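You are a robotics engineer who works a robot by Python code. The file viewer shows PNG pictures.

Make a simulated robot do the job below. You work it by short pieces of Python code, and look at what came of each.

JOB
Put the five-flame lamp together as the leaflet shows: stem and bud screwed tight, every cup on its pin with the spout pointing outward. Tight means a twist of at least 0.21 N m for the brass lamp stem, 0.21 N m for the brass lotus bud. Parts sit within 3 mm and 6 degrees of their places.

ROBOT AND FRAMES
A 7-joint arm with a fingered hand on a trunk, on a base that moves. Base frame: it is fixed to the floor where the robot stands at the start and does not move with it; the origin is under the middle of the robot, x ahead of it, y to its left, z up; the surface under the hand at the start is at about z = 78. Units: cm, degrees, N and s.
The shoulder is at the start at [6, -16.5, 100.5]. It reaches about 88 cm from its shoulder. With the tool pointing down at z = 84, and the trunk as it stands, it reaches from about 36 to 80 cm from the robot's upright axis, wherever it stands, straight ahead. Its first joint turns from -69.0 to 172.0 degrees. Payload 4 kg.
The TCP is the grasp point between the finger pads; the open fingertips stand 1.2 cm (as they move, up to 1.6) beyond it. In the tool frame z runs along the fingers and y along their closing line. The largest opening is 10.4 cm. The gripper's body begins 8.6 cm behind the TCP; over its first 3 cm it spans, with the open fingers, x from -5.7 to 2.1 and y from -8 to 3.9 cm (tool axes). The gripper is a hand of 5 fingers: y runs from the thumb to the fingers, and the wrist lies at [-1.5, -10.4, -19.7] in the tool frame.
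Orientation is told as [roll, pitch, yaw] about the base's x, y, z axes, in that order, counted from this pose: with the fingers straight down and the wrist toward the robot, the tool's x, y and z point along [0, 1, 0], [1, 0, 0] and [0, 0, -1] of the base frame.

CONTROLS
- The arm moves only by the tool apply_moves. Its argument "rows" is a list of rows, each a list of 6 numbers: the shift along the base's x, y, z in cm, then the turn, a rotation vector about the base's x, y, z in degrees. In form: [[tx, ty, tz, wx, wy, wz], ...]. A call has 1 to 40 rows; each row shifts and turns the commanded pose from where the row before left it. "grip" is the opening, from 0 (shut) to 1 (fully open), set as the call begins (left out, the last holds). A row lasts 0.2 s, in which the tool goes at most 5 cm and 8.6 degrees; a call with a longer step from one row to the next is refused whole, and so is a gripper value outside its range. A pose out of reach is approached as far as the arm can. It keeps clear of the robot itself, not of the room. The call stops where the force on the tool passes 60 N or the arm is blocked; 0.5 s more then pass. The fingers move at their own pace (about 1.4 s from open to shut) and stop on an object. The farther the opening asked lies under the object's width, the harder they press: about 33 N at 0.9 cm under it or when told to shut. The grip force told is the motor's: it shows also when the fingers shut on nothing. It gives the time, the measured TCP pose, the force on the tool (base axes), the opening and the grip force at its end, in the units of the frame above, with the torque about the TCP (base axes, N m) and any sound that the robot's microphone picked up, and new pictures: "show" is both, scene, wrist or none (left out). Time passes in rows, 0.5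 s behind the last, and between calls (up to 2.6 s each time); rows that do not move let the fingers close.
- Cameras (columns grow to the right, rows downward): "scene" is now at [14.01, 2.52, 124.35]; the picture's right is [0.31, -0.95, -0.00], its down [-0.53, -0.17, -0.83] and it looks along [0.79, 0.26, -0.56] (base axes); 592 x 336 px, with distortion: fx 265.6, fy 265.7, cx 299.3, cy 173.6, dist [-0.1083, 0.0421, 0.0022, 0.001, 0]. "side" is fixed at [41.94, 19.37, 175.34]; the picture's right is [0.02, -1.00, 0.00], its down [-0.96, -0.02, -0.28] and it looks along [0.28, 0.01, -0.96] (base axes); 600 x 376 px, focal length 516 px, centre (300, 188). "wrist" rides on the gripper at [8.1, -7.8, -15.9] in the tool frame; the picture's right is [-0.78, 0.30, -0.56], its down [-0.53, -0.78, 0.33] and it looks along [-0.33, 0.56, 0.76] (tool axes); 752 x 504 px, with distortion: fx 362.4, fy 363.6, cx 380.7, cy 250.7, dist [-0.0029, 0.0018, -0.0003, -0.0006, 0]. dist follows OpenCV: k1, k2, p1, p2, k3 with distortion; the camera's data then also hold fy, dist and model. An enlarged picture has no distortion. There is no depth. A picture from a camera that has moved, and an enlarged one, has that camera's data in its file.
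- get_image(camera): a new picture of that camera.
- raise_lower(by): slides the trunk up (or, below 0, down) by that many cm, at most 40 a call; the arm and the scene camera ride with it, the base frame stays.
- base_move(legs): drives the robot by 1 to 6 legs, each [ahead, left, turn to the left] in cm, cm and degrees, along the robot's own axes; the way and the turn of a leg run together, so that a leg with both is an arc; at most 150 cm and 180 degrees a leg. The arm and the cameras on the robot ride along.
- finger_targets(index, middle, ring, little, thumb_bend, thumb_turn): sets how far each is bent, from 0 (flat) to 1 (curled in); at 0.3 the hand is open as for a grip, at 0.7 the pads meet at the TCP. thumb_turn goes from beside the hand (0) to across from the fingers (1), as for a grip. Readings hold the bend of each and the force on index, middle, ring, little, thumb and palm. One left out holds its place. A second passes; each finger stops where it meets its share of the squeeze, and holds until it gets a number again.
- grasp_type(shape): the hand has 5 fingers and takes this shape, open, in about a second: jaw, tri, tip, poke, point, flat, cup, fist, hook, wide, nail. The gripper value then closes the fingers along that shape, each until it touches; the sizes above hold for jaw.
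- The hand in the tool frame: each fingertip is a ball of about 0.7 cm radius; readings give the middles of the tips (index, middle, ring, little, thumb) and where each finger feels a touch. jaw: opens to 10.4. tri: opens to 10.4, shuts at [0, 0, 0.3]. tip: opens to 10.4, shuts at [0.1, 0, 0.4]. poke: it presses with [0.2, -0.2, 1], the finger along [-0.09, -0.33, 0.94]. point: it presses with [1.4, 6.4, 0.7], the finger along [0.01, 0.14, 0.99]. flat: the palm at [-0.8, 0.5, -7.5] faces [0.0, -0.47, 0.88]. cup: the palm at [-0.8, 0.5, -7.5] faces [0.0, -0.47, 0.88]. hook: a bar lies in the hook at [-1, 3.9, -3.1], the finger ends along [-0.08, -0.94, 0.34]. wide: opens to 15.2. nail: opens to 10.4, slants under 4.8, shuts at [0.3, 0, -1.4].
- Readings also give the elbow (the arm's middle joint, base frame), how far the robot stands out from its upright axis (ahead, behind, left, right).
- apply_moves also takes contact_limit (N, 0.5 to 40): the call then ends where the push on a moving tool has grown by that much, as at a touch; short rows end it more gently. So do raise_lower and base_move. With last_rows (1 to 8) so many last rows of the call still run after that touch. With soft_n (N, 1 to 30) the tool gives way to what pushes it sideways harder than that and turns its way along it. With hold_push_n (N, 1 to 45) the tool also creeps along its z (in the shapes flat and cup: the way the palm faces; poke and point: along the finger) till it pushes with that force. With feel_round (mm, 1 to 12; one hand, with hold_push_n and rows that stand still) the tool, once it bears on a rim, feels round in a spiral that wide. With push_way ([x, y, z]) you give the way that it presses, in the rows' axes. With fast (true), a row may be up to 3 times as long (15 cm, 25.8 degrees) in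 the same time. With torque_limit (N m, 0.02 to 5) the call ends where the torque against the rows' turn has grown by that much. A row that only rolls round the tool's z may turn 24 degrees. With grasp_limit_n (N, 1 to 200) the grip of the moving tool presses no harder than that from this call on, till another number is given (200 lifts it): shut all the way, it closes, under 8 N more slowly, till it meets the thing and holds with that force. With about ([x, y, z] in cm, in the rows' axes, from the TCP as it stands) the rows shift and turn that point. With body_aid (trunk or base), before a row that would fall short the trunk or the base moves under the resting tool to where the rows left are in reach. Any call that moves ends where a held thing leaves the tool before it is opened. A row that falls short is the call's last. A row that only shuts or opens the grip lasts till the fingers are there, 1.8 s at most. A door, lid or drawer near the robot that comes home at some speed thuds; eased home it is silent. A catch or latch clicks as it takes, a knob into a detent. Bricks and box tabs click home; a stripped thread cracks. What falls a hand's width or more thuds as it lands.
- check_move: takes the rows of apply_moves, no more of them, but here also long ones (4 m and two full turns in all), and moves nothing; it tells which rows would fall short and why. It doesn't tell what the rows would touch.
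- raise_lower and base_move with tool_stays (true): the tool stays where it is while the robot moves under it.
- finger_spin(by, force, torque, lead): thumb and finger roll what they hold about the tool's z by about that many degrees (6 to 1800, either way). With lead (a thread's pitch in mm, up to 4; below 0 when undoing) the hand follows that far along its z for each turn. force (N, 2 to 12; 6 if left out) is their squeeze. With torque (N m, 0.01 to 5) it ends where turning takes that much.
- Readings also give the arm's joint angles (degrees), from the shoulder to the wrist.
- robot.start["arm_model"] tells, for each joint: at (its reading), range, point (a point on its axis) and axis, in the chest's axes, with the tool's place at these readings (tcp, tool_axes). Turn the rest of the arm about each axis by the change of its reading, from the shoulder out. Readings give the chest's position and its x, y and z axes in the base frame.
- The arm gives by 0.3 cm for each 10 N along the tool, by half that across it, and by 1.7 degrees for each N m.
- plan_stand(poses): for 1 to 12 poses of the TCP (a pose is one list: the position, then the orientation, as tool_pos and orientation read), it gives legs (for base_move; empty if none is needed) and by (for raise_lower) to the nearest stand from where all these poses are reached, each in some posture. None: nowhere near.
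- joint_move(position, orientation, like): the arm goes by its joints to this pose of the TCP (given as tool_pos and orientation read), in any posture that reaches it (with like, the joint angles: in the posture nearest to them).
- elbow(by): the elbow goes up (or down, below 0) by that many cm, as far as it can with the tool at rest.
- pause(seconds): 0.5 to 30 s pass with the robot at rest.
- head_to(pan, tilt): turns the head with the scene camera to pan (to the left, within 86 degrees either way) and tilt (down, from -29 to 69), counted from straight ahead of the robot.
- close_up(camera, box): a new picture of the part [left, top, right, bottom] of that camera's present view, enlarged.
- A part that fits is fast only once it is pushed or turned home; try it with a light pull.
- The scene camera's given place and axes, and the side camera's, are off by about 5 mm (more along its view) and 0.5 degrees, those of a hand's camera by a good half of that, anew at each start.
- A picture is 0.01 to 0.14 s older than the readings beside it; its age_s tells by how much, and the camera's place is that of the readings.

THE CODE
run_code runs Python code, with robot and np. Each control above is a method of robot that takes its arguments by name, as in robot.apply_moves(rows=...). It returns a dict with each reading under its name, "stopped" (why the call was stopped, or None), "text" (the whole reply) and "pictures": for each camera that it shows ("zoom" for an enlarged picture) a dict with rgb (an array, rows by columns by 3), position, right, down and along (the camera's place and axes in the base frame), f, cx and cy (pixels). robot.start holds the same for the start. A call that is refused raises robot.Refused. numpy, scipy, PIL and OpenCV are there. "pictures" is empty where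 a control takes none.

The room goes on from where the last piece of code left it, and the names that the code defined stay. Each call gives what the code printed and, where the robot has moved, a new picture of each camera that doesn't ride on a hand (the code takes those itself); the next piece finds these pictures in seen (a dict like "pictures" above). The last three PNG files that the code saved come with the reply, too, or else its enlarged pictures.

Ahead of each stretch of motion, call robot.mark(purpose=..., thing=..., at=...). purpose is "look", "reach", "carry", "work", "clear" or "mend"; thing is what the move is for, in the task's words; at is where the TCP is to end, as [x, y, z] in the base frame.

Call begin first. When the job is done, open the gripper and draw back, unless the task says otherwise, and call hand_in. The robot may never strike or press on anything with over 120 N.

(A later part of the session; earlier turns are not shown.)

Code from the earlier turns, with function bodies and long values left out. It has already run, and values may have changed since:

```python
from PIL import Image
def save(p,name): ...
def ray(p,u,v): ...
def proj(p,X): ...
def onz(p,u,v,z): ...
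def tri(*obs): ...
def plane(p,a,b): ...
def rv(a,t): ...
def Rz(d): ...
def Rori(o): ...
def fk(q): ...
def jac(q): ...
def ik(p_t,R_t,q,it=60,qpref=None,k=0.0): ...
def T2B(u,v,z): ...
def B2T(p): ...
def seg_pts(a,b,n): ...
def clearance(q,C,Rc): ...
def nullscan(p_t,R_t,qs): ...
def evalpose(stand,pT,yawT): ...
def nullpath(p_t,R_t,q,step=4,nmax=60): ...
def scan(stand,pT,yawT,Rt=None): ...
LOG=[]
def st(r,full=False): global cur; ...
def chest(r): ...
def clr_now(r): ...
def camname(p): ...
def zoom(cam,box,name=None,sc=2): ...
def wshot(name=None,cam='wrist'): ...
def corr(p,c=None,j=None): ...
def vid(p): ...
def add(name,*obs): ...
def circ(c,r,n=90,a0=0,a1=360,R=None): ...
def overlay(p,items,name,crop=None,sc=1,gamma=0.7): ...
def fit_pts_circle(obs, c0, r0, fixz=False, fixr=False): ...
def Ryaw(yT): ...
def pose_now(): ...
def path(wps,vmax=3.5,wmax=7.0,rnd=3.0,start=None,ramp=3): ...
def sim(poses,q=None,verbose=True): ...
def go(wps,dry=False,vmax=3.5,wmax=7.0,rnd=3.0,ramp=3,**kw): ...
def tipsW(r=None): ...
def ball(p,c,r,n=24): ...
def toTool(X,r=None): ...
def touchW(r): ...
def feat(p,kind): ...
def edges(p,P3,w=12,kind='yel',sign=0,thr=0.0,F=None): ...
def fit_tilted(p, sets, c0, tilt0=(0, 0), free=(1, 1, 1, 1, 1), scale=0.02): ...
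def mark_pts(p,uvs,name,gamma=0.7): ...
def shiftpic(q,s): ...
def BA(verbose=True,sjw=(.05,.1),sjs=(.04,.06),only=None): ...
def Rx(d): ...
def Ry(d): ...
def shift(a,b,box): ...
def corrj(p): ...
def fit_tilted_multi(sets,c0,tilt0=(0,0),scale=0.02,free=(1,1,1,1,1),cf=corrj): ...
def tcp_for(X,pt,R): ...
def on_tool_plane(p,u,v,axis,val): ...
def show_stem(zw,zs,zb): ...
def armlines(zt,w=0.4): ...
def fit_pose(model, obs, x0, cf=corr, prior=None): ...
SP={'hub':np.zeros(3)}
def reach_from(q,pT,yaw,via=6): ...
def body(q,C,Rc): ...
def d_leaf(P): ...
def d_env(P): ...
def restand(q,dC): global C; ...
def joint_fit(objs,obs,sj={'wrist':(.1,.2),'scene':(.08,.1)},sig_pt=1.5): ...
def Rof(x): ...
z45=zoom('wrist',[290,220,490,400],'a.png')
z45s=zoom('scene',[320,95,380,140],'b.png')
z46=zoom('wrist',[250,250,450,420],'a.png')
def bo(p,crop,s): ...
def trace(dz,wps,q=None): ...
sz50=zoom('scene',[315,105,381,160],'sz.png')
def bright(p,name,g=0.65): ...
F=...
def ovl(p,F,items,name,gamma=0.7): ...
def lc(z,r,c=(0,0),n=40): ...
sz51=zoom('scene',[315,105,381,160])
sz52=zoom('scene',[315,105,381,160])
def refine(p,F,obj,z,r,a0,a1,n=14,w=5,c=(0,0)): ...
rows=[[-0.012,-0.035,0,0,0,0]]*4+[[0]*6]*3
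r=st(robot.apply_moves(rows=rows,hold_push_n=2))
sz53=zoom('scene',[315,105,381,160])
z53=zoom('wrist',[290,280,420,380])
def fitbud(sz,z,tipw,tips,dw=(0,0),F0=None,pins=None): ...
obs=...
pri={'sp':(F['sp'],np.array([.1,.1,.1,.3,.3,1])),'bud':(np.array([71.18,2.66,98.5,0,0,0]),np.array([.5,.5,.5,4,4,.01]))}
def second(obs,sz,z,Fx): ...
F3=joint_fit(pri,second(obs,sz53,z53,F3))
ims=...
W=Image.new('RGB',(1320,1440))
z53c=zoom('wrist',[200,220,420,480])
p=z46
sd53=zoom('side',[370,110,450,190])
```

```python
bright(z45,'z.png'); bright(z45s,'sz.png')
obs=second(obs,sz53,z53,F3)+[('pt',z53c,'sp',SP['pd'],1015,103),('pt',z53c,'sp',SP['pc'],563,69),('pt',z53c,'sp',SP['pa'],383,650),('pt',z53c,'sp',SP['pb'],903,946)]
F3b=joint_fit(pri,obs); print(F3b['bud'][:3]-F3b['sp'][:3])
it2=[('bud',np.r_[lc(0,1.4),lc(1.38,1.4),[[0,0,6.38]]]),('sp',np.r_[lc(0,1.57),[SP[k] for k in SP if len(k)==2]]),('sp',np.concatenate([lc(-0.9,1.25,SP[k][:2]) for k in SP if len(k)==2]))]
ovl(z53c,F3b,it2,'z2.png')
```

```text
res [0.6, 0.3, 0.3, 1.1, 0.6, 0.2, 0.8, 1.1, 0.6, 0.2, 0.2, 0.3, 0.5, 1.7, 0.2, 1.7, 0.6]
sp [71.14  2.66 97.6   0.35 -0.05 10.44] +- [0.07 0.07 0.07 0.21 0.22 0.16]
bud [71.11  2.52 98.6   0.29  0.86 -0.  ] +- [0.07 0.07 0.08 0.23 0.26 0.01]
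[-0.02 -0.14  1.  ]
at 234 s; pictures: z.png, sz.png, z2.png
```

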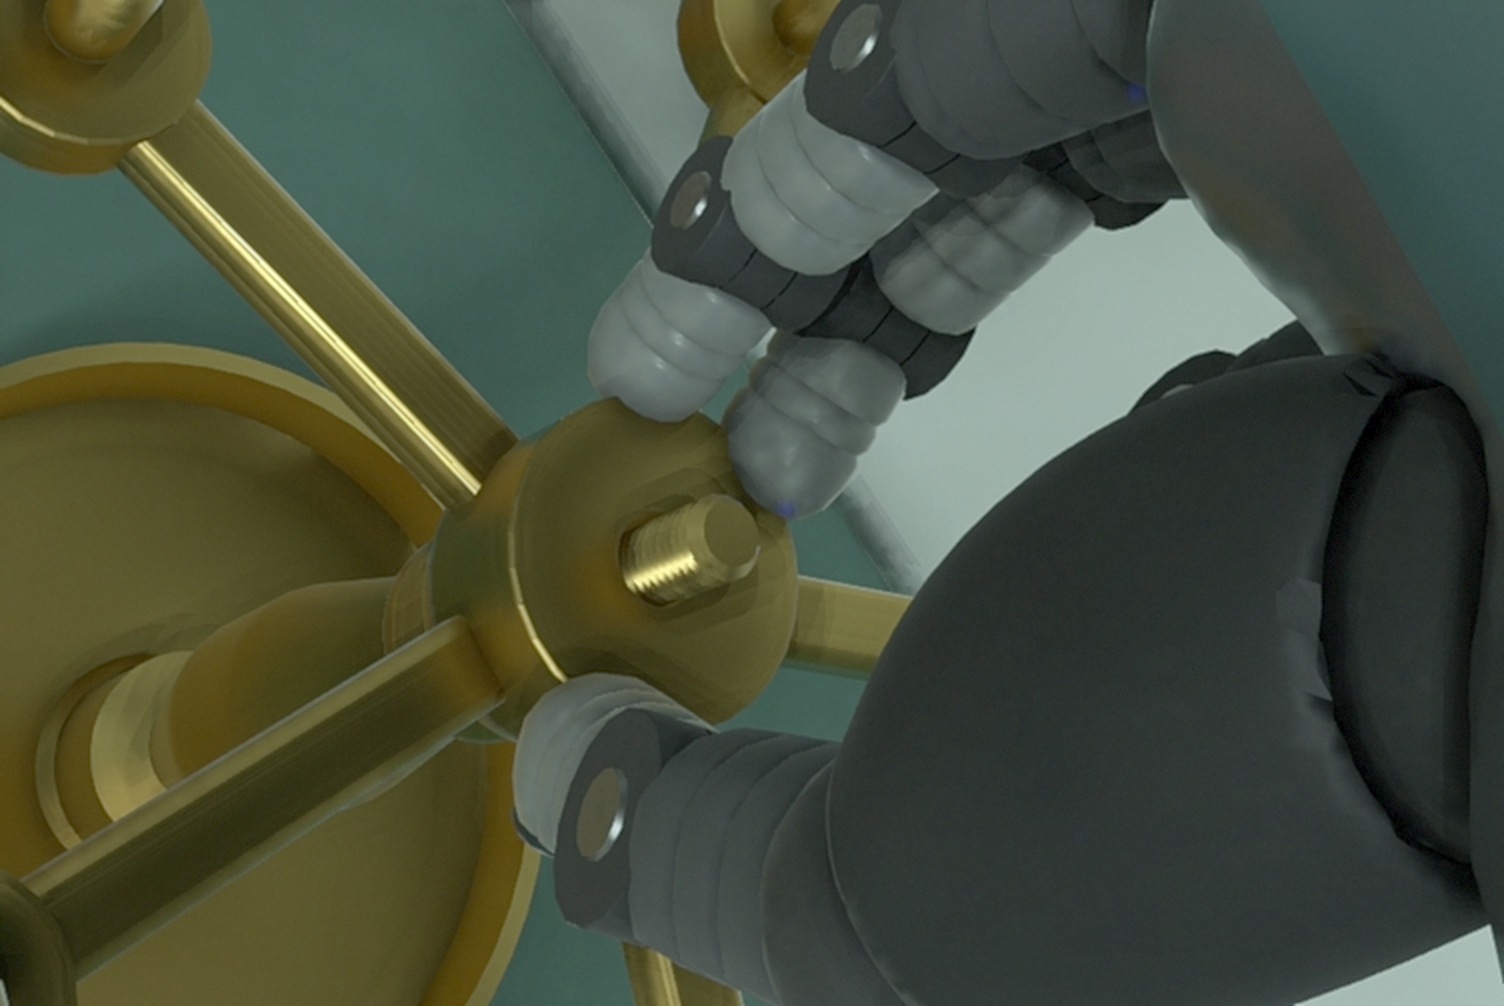

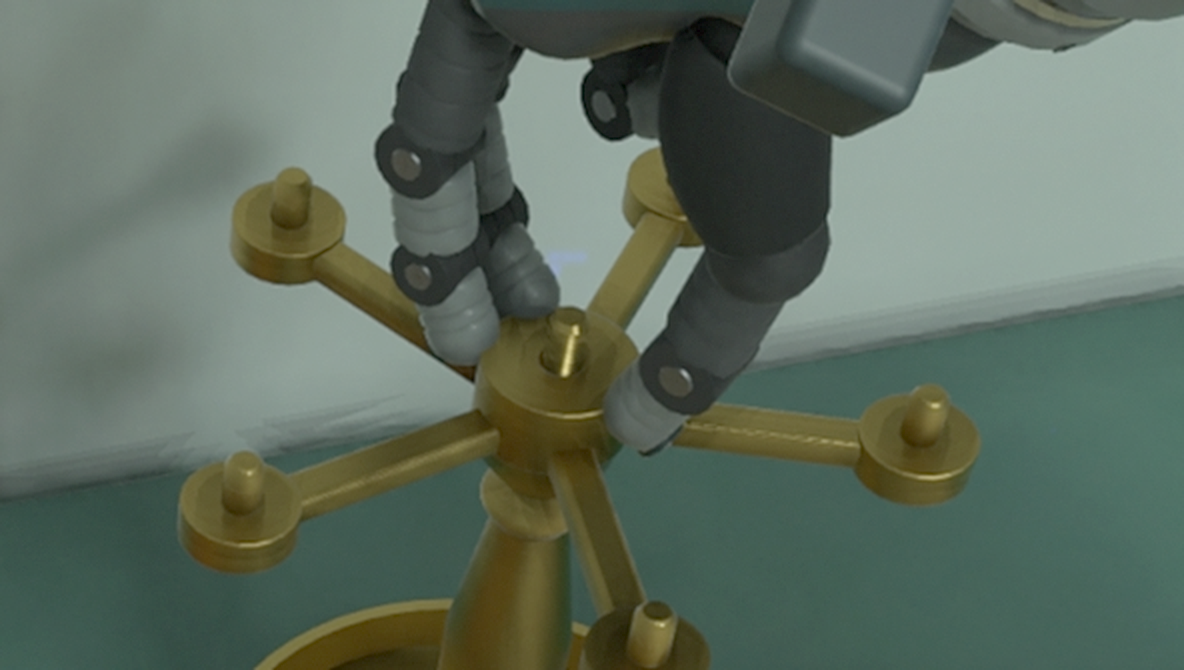

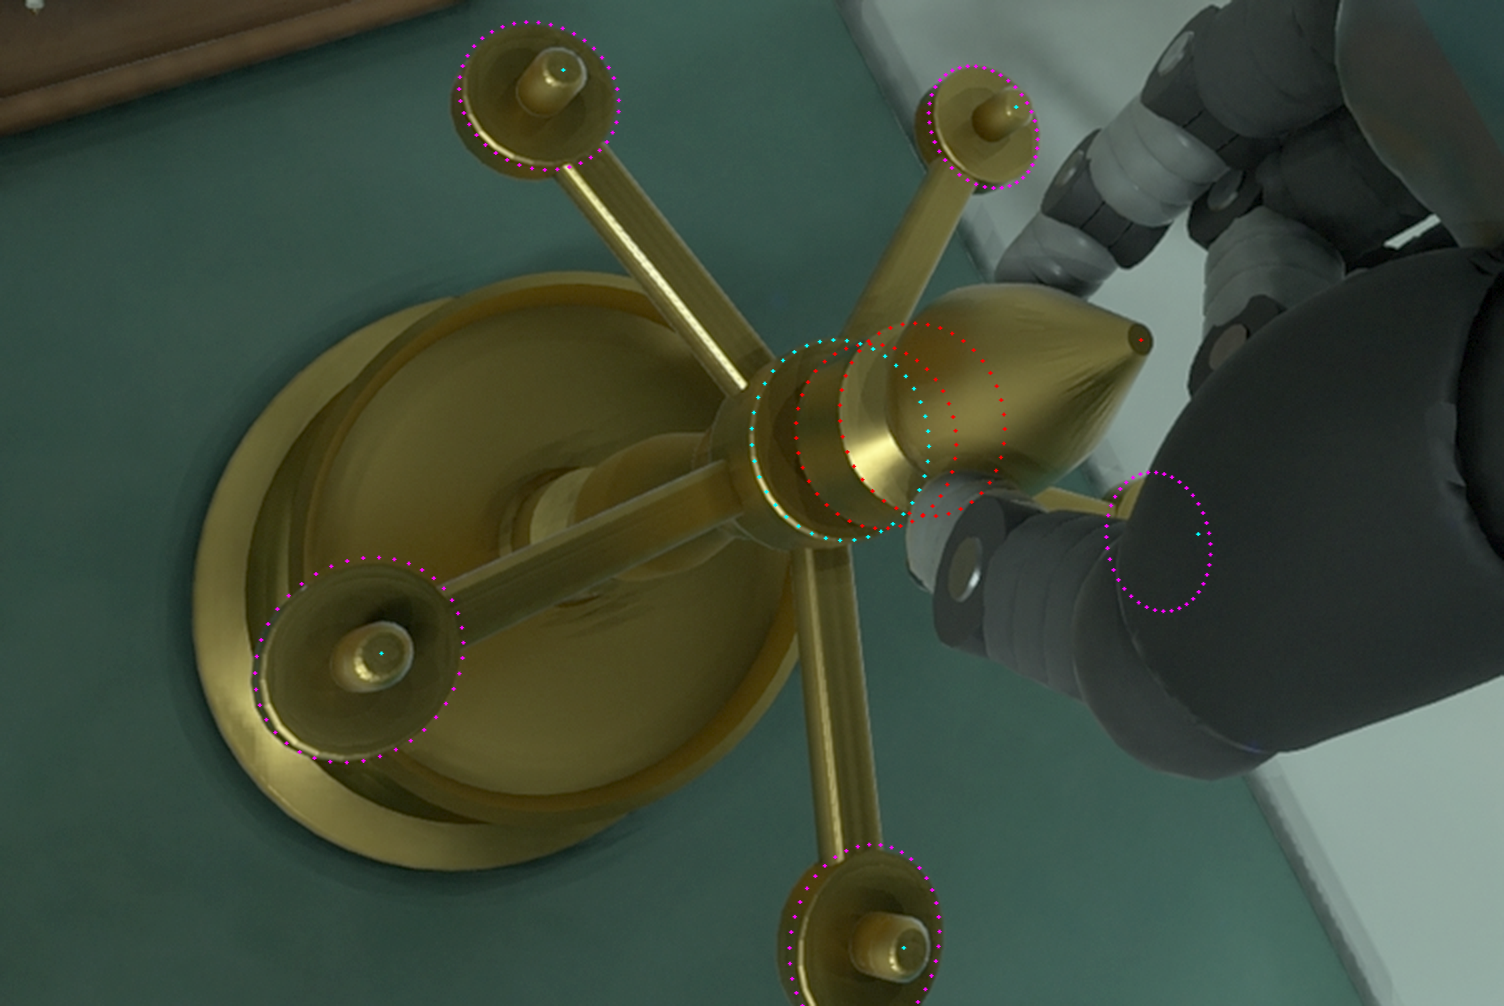

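```python
o45=[('circ',z45,'sp',[0,0,0],1.57,[(512,570),(521,612),(555,670),(514,500),(535,445),(600,401),(796,580),(788,650),(750,705)]),
('pt',z45s,'sp',SP['pd'],293,177),('pt',z45s,'sp',SP['pc'],243,462),('pt',z45s,'sp',SP['pa'],656,612),('pt',z45s,'sp',SP['pb'],933,394),
('circ',z45s,'sp',[0,0,0],1.57,[(478,365),(495,398),(540,418),(590,412),(636,350),(610,318)]),
('pt',z45,'st',[0,0,0],732,531),('pt',z45s,'st',[0,0,0],568,318)]
G=joint_fit({'sp':(F['sp'],np.array([.2,.2,.2,.4,.4,2])),'st':(np.array([71.18,2.66,98.7,0,0,0]),np.array([.5,.5,.5,.01,.01,.01]))},o45)
print(G['st'][:3]-G['sp'][:3])
ovl(z45,G,[('sp',np.r_[lc(0,1.57),lc(0,.45)]),('st',np.r_[lc(0,.29),lc(-.2,.39),lc(-1.05,.39)])],'z.png')
```

```text
res [0.6, 0.6, 0.3, 0.4, 0.7, 2.5, 0.3, 0.7]
sp [71.07  2.79 97.83  0.01  0.28 10.3 ] +- [0.09 0.09 0.1  0.25 0.24 0.2 ]
st [71.26  2.64 98.69 -0.   -0.    0.  ] +- [0.12 0.11 0.15 0.01 0.01 0.01]
[ 0.19 -0.15  0.86]
at 234 s; pictures: z.png
```

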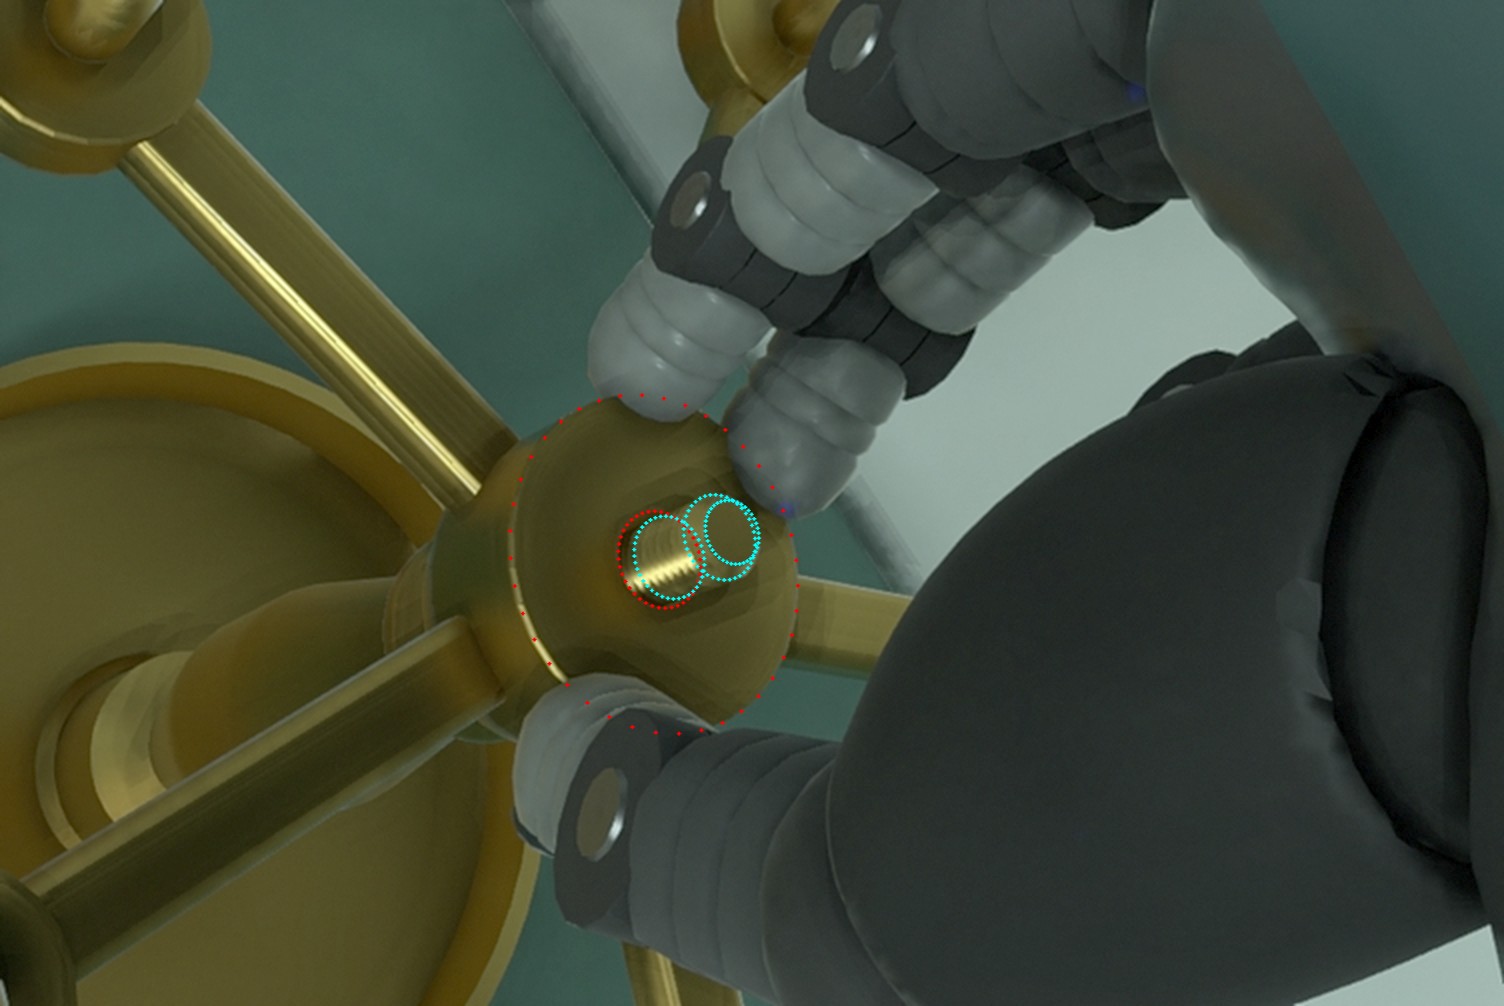

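```python
rows=[[0.018,0.011,0,0,0,0]]*8+[[0]*6]*2
r=st(robot.apply_moves(rows=rows,hold_push_n=3))
print(r['fingertips'])
sz54=zoom('scene',[315,105,381,160]); bright(sz54,'sz.png',0.75)
z54=zoom('wrist',[290,280,420,380]); bright(z54,'z.png')
```

```text
t 235.7 stop None pos [71.26, 2.51, 101.73] T [ 66.33  26.15 101.73] ori [0.0, -0.1, 15.2] F [-1.5, 0.9, 1.9] M [0.01, -0.03, 0.01] gap 2.36 gf 12.1
   q [73.4, 54.6, -88.7, 69.4, 102.7, -41.0, -29.2] elbowT [ 28.01  13.01 130.28] ff [9.8, 0.0, 0.0, 0.1, 11.1, 0.0] clr 12.5
   extra {'mean force': [-1.3, 0.62, 1.64], 'touch': [[0.0, 1.4, 0.52], None, None, None, [0.07, -1.43, 0.46]], "joints allow a turn about the tool's z of": [160.0, -50.0]}
[[0.01, 1.81, 0.42], [-0.8, -0.21, -5.87], [-2.45, -0.29, -6.63], [-3.73, -0.5, -7.11], [0.01, -1.94, 0.24]]
at 236 s; pictures: scene, side, sz.png, z.png
```

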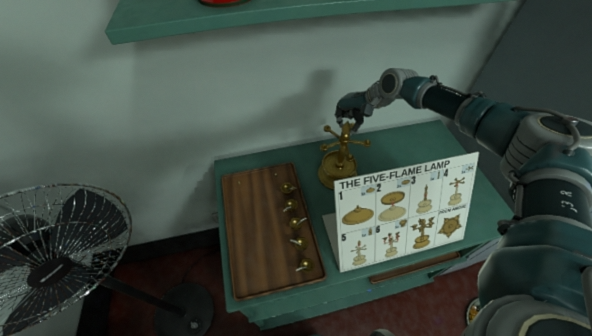

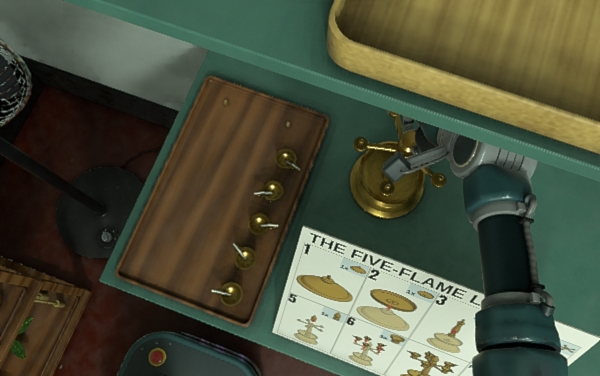

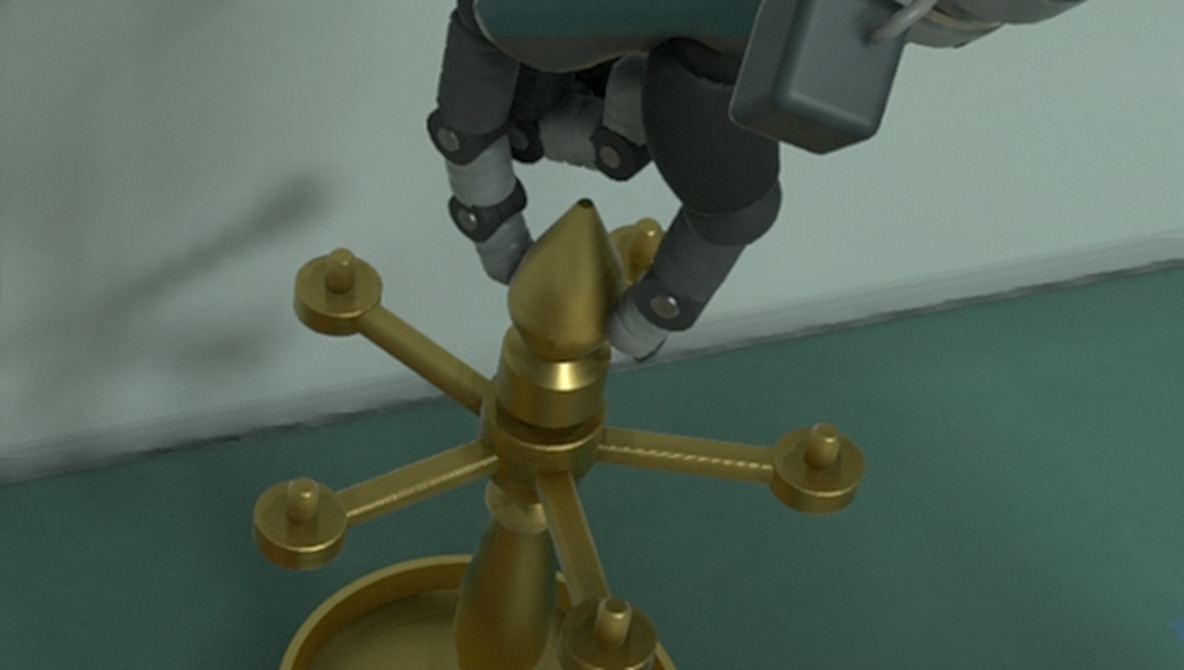

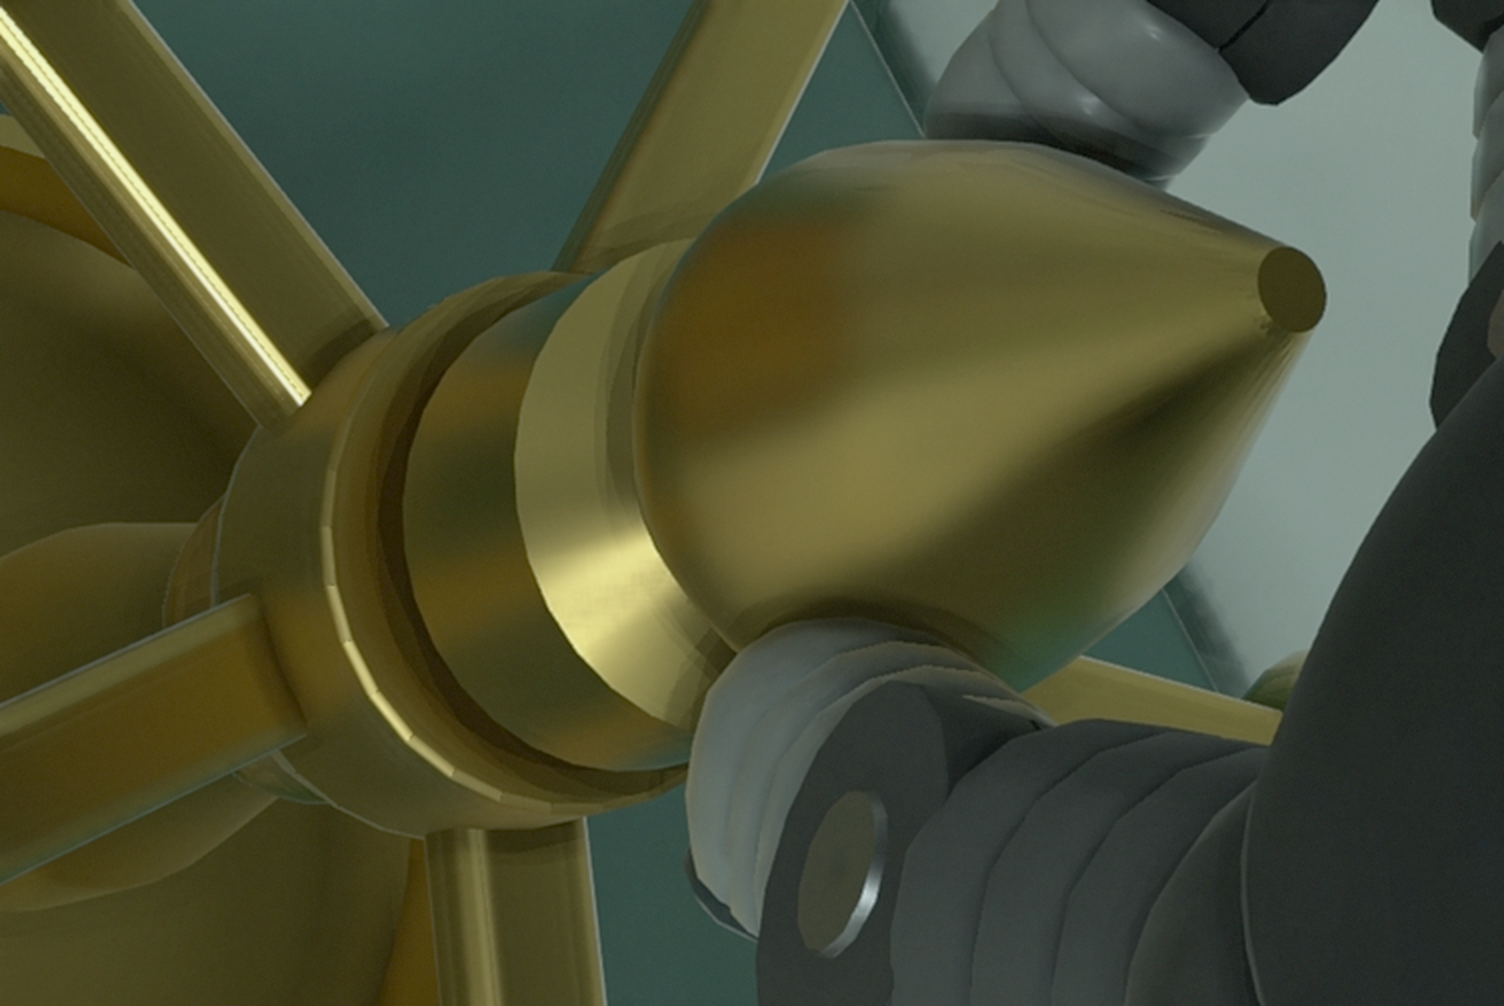

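```python
for i,l in enumerate(LOG):
    if 60<l['time_s']<200:
        ex={k:v for k,v in l.items() if k not in {'time_s','tool_pos','orientation','contact_force','moment','finger_gap','gripper_force','shape','bend','finger forces','fingertips','joint angles','elbow','trunk travel left (down, up)','robot x, y, heading','stands out','chest position','chest axes','head pan, tilt','pictures','text','stopped','touch'}}
        print(i,l['time_s'],l['shape'],l['tool_pos'],l['orientation'],l['contact_force'],l['moment'],l['finger_gap'],l['gripper_force'],l['stopped'],ex, l['fingertips'][0],l['fingertips'][4])
```

```text
22 61.8 tip [87.09, 34.9, 91.67] [0.1, 0.1, 15.4] [-0.3, 1.0, 0.0] [0.01, 0.0, -0.01] 3.82 0.0 None {"joints allow a turn about the tool's z of": [90.0, -40.0]} [0.17, 2.59, 0.4] [0.02, -2.89, 0.34]
23 63.2 tip [87.13, 34.85, 91.2] [0.1, 0.0, 15.4] [0.3, -0.2, -0.1] [0.04, -0.06, -0.02] 2.04 14.1 None {'mean force': [0.08, 0.13, 0.07], "joints allow a turn about the tool's z of": [90.0, -40.0]} [0.02, 1.63, 0.33] [-0.03, -1.95, 0.27]
24 64.6 tip [87.18, 34.78, 94.14] [0.0, 0.1, 15.5] [-0.9, 0.7, -3.1] [-0.01, 0.0, 0.01] 1.89 14.2 None {"joints allow a turn about the tool's z of": [90.0, -50.0]} [0.17, 1.71, 0.41] [0.14, -1.97, 0.25]
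25 69.4 tip [69.91, 0.17, 97.96] [0.2, 0.0, 15.5] [0.2, 0.6, -4.7] [0.0, 0.01, -0.01] 1.9 14.3 None {"joints allow a turn about the tool's z of": [170.0, -50.0]} [0.19, 1.69, 0.49] [0.2, -1.98, 0.32]
26 71.2 tip [70.4, -0.16, 97.48] [0.2, 0.0, 15.5] [0.2, 0.3, -1.1] [0.0, 0.01, 0.0] 1.99 13.6 stopped in row 6: the force on the tool changed by as much as was asked; the commanded pose now lies on the row's line, as far along as the tool got {"joints allow a turn about the tool's z of": [160.0, -50.0], 'stopped in row 6': "the force on the tool changed by as much as was asked; the commanded pose now lies on the row's line, as far along as the tool got"} [0.19, 1.69, 0.49] [0.17, -2.0, 0.27]
27 72.5 tip [70.22, -0.04, 97.66] [0.2, 0.0, 15.5] [0.3, 0.3, -4.3] [-0.01, -0.04, 0.02] 1.99 14.1 None {'mean force': [-0.1, -0.29, -4.27], "joints allow a turn about the tool's z of": [170.0, -50.0]} [0.19, 1.69, 0.49] [0.17, -2.0, 0.27]
28 74.7 tip [70.26, -0.07, 96.76] [0.2, 0.0, 15.5] [-0.9, -2.8, -2.5] [-0.01, 0.0, -0.03] 1.93 14.4 stopped in row 8: the force on the tool changed by as much as was asked; the commanded pose now lies on the row's line, as far along as the tool got {"joints allow a turn about the tool's z of": [160.0, -50.0], 'stopped in row 8': "the force on the tool changed by as much as was asked; the commanded pose now lies on the row's line, as far along as the tool got"} [0.21, 1.58, 0.43] [0.06, -2.11, 0.28]
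29 75.8 tip [70.22, -0.11, 96.76] [0.2, 0.0, 15.5] [1.2, 0.2, -2.8] [-0.01, -0.01, -0.01] 1.93 13.9 None {'mean force': [0.67, -0.16, -3.18], "joints allow a turn about the tool's z of": [160.0, -50.0]} [0.21, 1.58, 0.43] [0.06, -2.11, 0.28]
30 96.3 tip [69.96, -0.12, 96.69] [0.2, 0.0, 15.5] [-0.1, 0.1, -0.1] [0.0, -0.06, 0.01] 2.26 0.1 None {'fingers rolled': 361.0, 'strokes': 10} [0.98, 1.86, 0.55] [-0.54, -2.18, 0.34]
31 164.6 tip [68.04, 0.62, 96.74] [-0.3, 0.1, -147.0] [-0.3, 0.6, 0.8] [0.01, 0.02, 0.0] 0.0 8.8 the grip shut on nothing {'mean force': [0.09, -0.21, 0.08], 'fingers rolled': 968.0, 'strokes': 23} [0.22, 0.3, 0.35] [-0.1, -0.74, 0.45]
32 175.3 tip [71.07, 2.47, 101.62] [0.0, 0.0, -34.8] [-0.2, 1.1, -0.4] [-0.02, -0.03, -0.01] 0.0 14.4 None {"joints allow a turn about the tool's z of": [120.0, -110.0]} [0.19, 0.42, 0.35] [-0.17, -0.45, 0.34]
33 176.3 tri [71.27, 2.56, 101.56] [0.1, 0.0, -34.3] [0.4, -0.3, 0.1] [0.01, 0.01, 0.01] 9.59 0.1 None {} [0.87, 5.4, 0.4] [0.07, -5.35, 0.35]
34 181.0 tri [71.06, 2.58, 95.88] [0.1, 0.2, -34.9] [0.2, 1.0, 0.4] [0.0, 0.0, 0.03] 3.9 0.1 None {"joints allow a turn about the tool's z of": [120.0, -100.0]} [0.94, 2.56, 0.32] [0.01, -2.74, 0.25]
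35 182.8 tri [71.06, 2.64, 95.97] [0.1, 0.2, -34.8] [-1.5, 0.6, -0.1] [0.0, -0.02, -0.02] 1.94 24.4 None {'mean force': [-0.78, 0.63, -0.04], "joints allow a turn about the tool's z of": [120.0, -100.0]} [1.0, 1.81, 0.36] [-0.05, -1.68, 0.32]
36 187.6 tri [71.39, 2.63, 95.83] [0.1, -0.4, -57.8] [-4.5, 0.7, 1.5] [-0.03, -0.02, 0.31] 1.84 25.4 stopped in row 15: the torque grew by the amount asked; the commanded pose is now the measured one {"joints allow a turn about the tool's z of": [90.0, -130.0], 'stopped in row 15': 'the torque grew by the amount asked; the commanded pose is now the measured one'} [0.92, 1.61, 0.25] [-0.01, -1.82, 0.27]
37 189.8 tri [71.48, 2.62, 95.86] [0.1, -0.3, -57.8] [-0.2, -0.1, -0.6] [-0.01, -0.03, -0.01] 4.38 0.1 None {'mean force': [-1.04, 0.25, -0.11], "joints allow a turn about the tool's z of": [90.0, -130.0]} [0.82, 2.86, 0.4] [0.02, -3.01, 0.29]
38 194.0 tri [72.44, 36.91, 85.92] [0.3, 0.1, -23.9] [1.2, 0.2, -0.4] [0.0, 0.03, 0.0] 4.38 0.1 None {"joints allow a turn about the tool's z of": [130.0, -60.0]} [0.82, 2.86, 0.4] [0.02, -3.01, 0.29]
39 195.7 tri [72.65, 36.52, 80.46] [-0.1, -0.4, -23.5] [-0.9, -0.5, 4.7] [-0.06, -0.12, 0.0] 4.38 0.0 None {"joints allow a turn about the tool's z of": [110.0, -60.0]} [0.8, 2.77, 0.44] [0.02, -3.01, 0.29]
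40 196.3 tri [72.39, 36.6, 80.57] [-0.2, -0.5, -23.6] [-0.6, -1.7, 4.3] [-0.04, -0.16, -0.07] 4.46 0.1 None {"joints allow a turn about the tool's z of": [110.0, -60.0]} [0.93, 3.0, 0.37] [0.02, -3.01, 0.29]
41 198.3 tri [72.34, 36.53, 80.36] [-0.2, -0.5, -23.6] [1.9, -1.1, 3.6] [-0.03, -0.09, -0.02] 2.5 14.0 None {'mean force': [0.84, -0.92, 3.65], "joints allow a turn about the tool's z of": [110.0, -60.0]} [0.9, 1.84, 0.33] [0.05, -2.02, 0.31]
42 199.7 tri [72.31, 36.71, 82.52] [-0.2, -0.2, -23.6] [-0.2, 0.3, -3.2] [-0.02, -0.02, 0.02] 2.48 14.0 None {"joints allow a turn about the tool's z of": [120.0, -60.0]} [1.02, 1.95, 0.48] [-0.05, -2.03, 0.28]
at 236 s; pictures: none, as the robot has not moved
```

```python
robot.mark(purpose="work",thing="brass lotus bud",at=[71.26,2.51,101.2])
r=st(robot.finger_spin(by=720,force=8,lead=1.5))
print(r['text'][-600:]); print(r['fingertips'])
sz55=zoom('scene',[315,105,381,160]); bright(sz55,'sz.png',0.75)
z55=zoom('wrist',[290,280,420,380]); bright(z55,'z.png')
```

```text
t 269.8 stop None pos [71.29, 2.39, 101.39] T [ 66.4   26.05 101.39] ori [-0.1, -0.1, 15.2] F [-0.3, -0.8, 0.3] M [0.03, 0.01, 0.02] gap 3.12 gf 0.1
   q [72.9, 54.6, -88.6, 69.4, 102.6, -40.6, -29.2] elbowT [ 28.07  13.21 129.93] ff [0.0, 0.0, 0.1, 0.1, 0.0, 0.1] clr 12.3
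   extra {'fingers rolled': 718.0, 'strokes': 17}
, 0.98, 0.99, 0.59, 1.0]
finger forces: [0.0, 0.0, 0.1, 0.1, 0.0, 0.1]
fingertips: [[0.6, 2.22, 0.38], [-0.78, -0.37, -5.11], [-2.48, -0.45, -5.95], [-3.75, -0.64, -6.51], [-0.62, -2.35, 0.21]]
joint angles: [72.9, 54.6, -88.6, 69.4, 102.6, -40.6, -29.2]
elbow: [30.87, 3.08, 129.93]
trunk travel left (down, up): [-85.6, 5.4]
robot x, y, heading: [20.15, 52.13, -19.7]
stands out: [70.2, 24.0, 24.0, 49.9]
chest position: [20.46, 51.74, 136.11]
chest axes: [[0.9435, -0.3314, -0.0028], [0.3314, 0.9435, 0.0035], [0.0015, -0.0042, 1.0]]
head pan, tilt: [-14.0, 54.1]
fingers rolled: 718.0
strokes: 17
[[0.6, 2.22, 0.38], [-0.78, -0.37, -5.11], [-2.48, -0.45, -5.95], [-3.75, -0.64, -6.51], [-0.62, -2.35, 0.21]]
at 270 s; pictures: scene, side, sz.png, z.png
```

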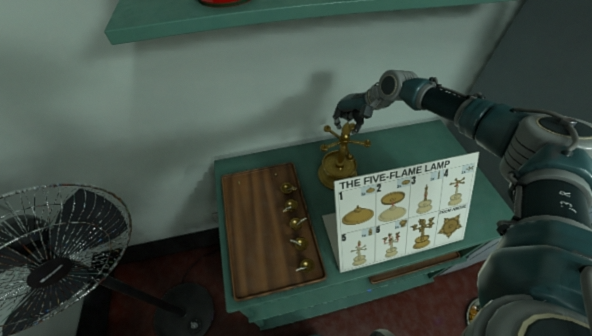

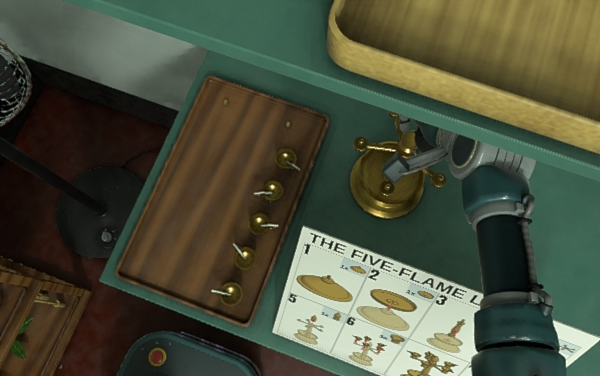

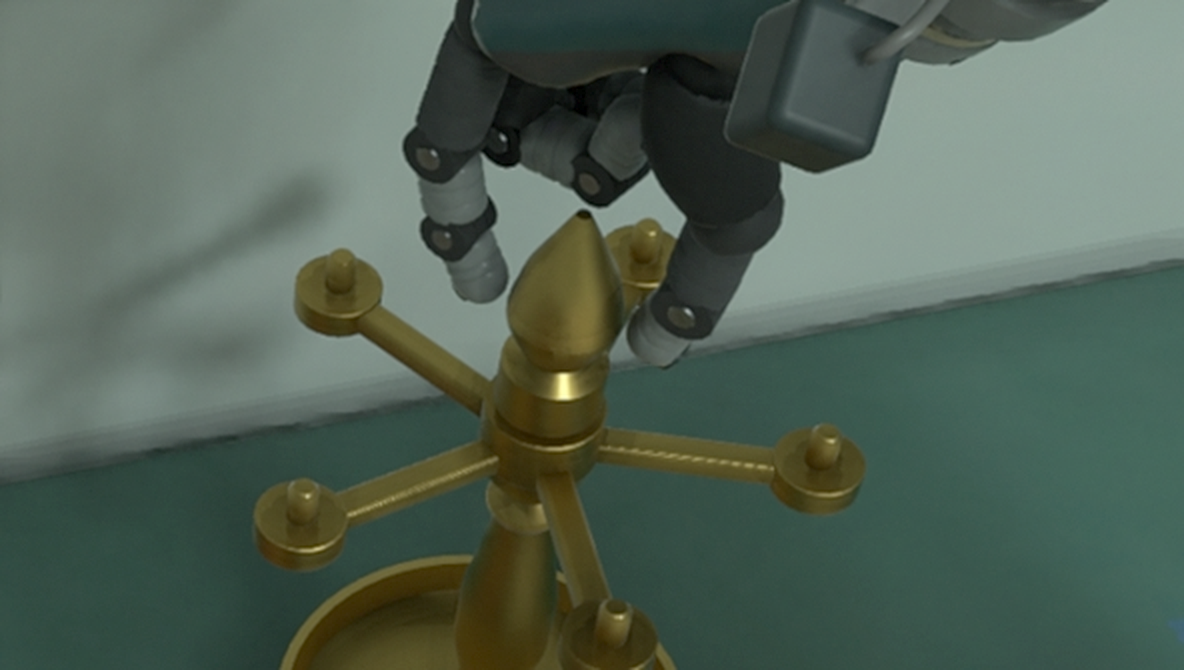

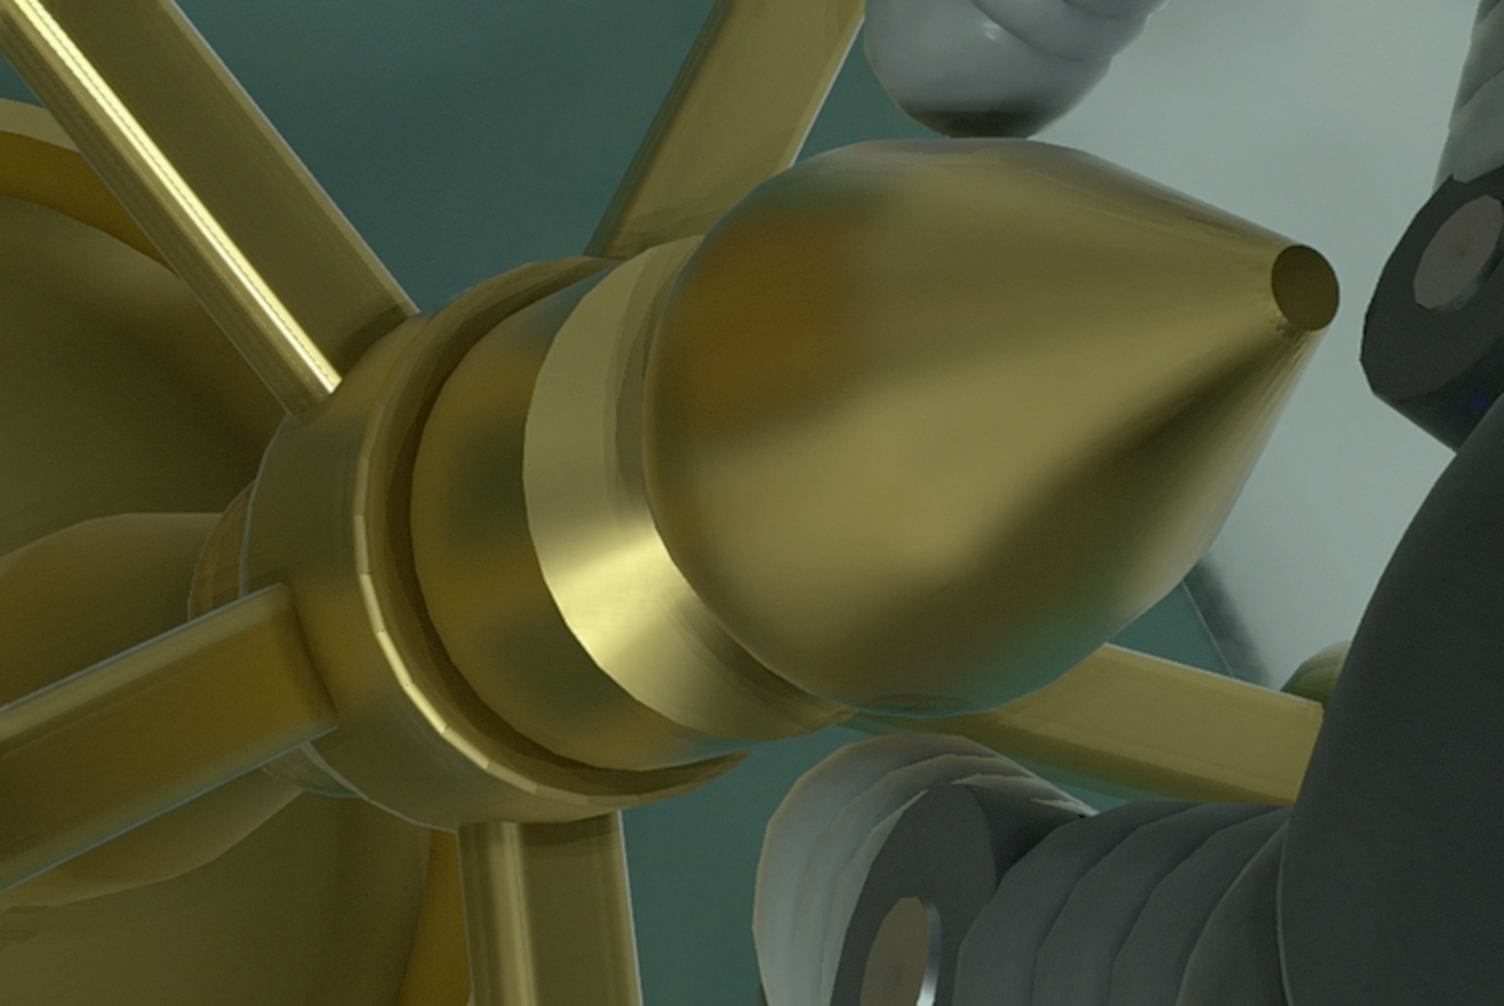

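```python
r=st(robot.finger_spin(by=520,force=8,lead=1.5,torque=0.06))
print(r['text'][-400:]); print(r['fingertips'])
sz56=zoom('scene',[315,105,381,160]); bright(sz56,'sz.png',0.75)
z56=zoom('wrist',[290,280,420,380]); bright(z56,'z.png')
```

```text
t 290.7 stop the twist at the wrist rose to the torque asked for pos [71.46, 2.51, 101.18] T [ 66.52  26.22 101.18] ori [-0.1, -0.2, 15.3] F [0.1, 0.3, 0.5] M [0.02, 0.01, -0.02] gap 3.24 gf 0.0
   q [72.7, 54.4, -88.6, 69.1, 102.6, -40.5, -29.4] elbowT [ 28.2   13.34 129.94] ff [0.1, 0.0, 0.1, 0.0, 0.1, 0.1] clr 12.2
   extra {'mean force': [-0.6, -0.32, 0.1], 'fingers rolled': 380.0, 'strokes': 9}
: [31.03, 3.16, 129.94]
trunk travel left (down, up): [-85.6, 5.4]
robot x, y, heading: [20.14, 52.14, -19.6]
stands out: [70.2, 24.0, 24.0, 49.9]
chest position: [20.45, 51.75, 136.11]
chest axes: [[0.9436, -0.3312, -0.0028], [0.3312, 0.9435, 0.0035], [0.0015, -0.0043, 1.0]]
head pan, tilt: [-14.0, 54.1]
fingers rolled: 380.0
strokes: 9
stopped: the twist at the wrist rose to the torque asked for
[[0.06, 2.4, 0.4], [-0.78, -0.37, -5.11], [-2.49, -0.63, -5.9], [-3.7, -0.72, -6.51], [0.04, -2.36, 0.21]]
at 291 s; pictures: scene, side, sz.png, z.png
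```

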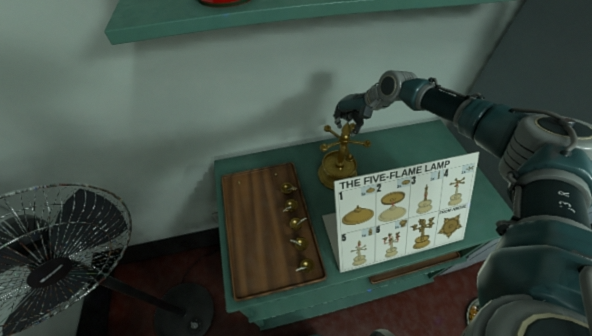

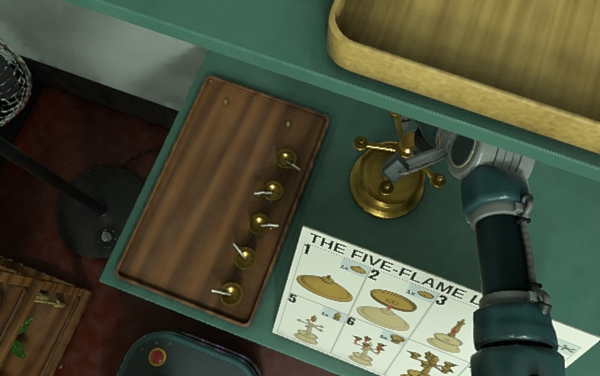

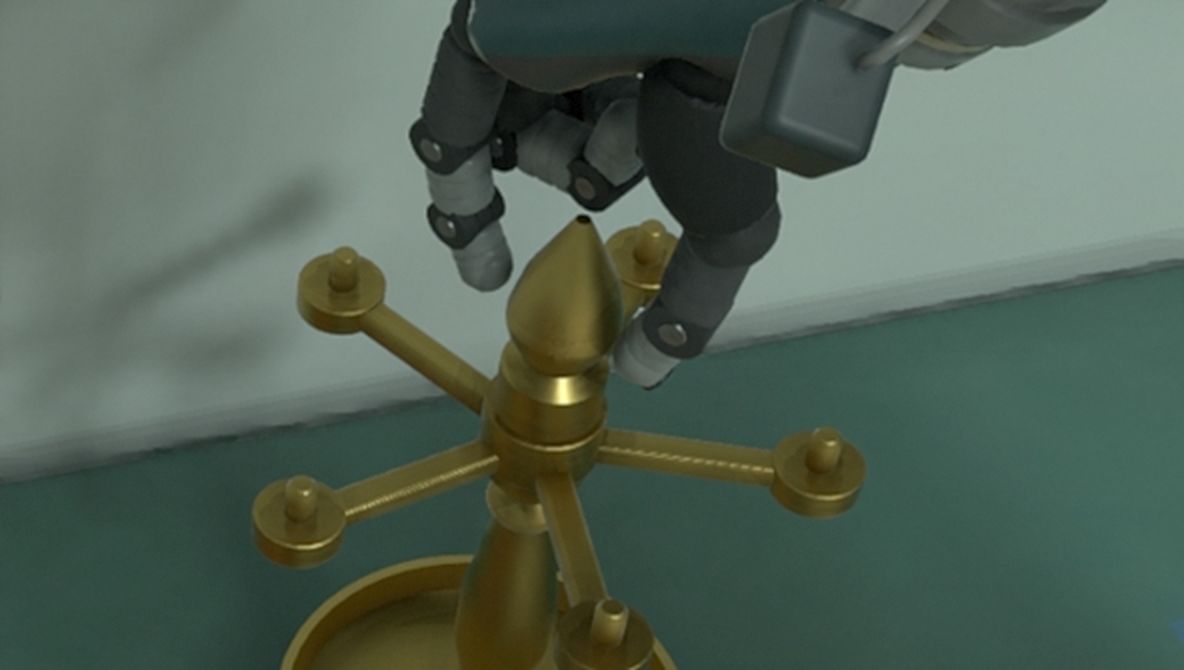

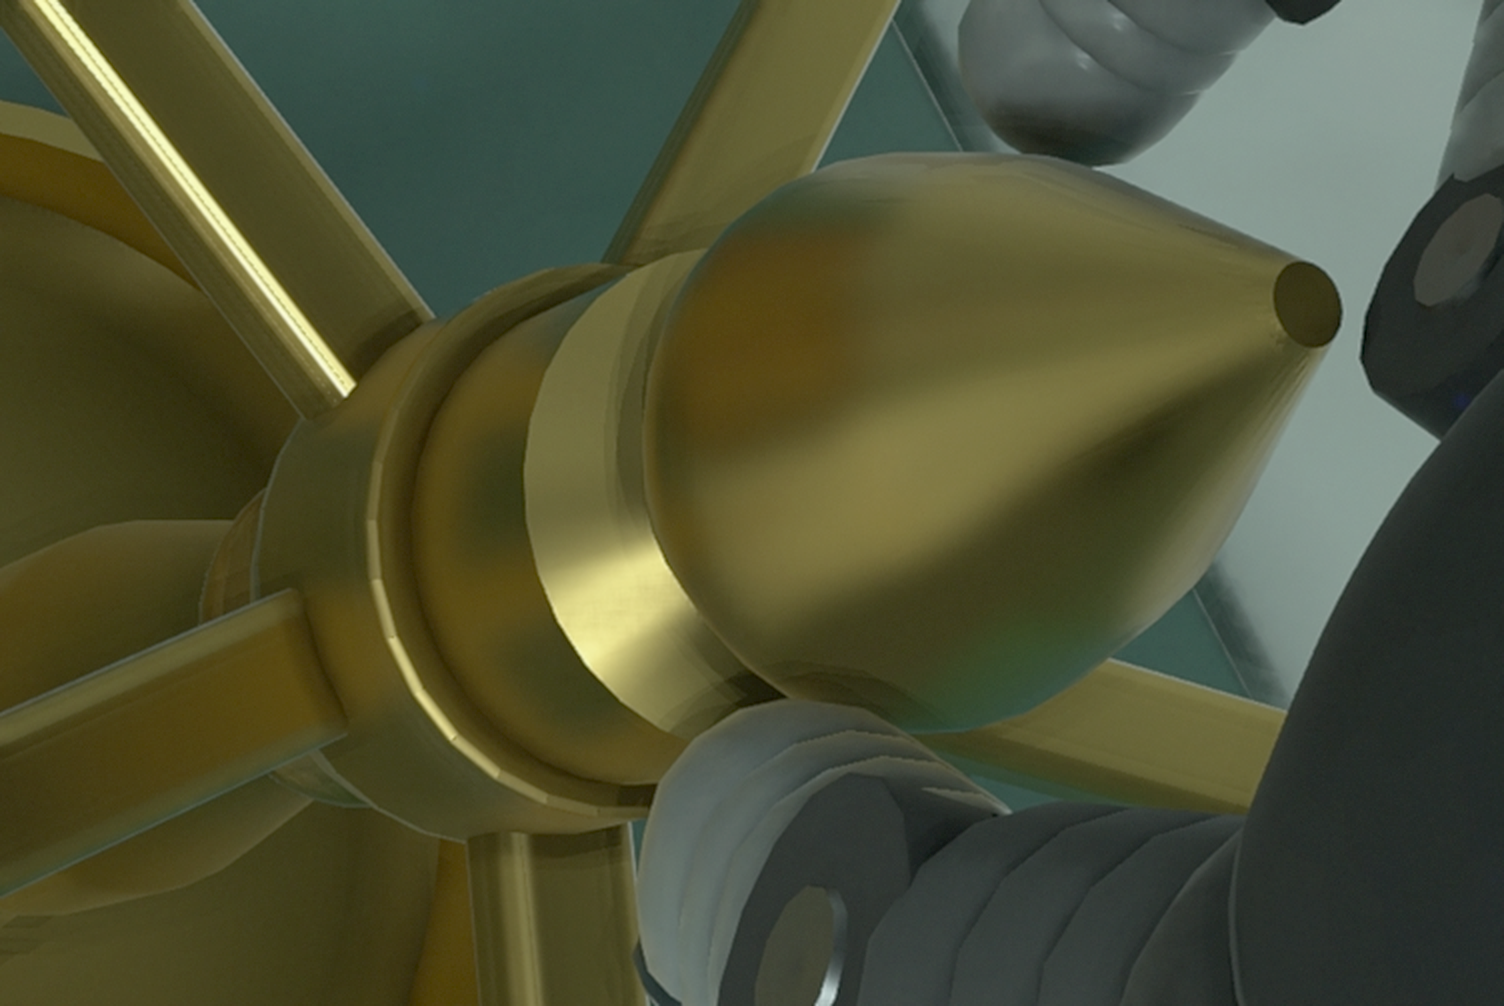

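```python
print(on_tool_plane(z56,1307,304,2,-2.75),on_tool_plane(z56,1307,304,2,-2.9))
r=st(robot.apply_moves(rows=[[0]*6]*4,grip=0.0,grasp_limit_n=28))
print(r['fingertips'])
z57=zoom('wrist',[290,280,420,380]); bright(z57,'z.png')
```

```text
[ 0.2  -0.31 -2.75] [ 0.29 -0.4  -2.9 ]
t 292.6 stop None pos [71.43, 2.45, 101.2] T [ 66.52  26.15 101.2 ] ori [0.0, -0.1, 15.2] F [-0.6, -1.1, 0.9] M [0.02, 0.0, -0.07] gap 2.07 gf 28.2
   q [72.8, 54.4, -88.6, 69.1, 102.6, -40.4, -29.2] elbowT [ 28.41  13.44 129.72] ff [24.8, 0.1, 0.1, 0.1, 26.3, 0.1] clr 12.3
   extra {'mean force': [-0.53, -0.4, 0.81], 'touch': [[0.1, 1.34, 0.4], None, None, None, [0.04, -1.51, 0.45]], "joints allow a turn about the tool's z of": [10.0, -50.0]}
[[0.2, 1.7, 0.33], [-0.86, -0.28, -5.84], [-2.52, -0.46, -6.5], [-3.72, -0.59, -6.95], [-0.02, -1.9, 0.24]]
at 293 s; pictures: scene, side, z.png
```

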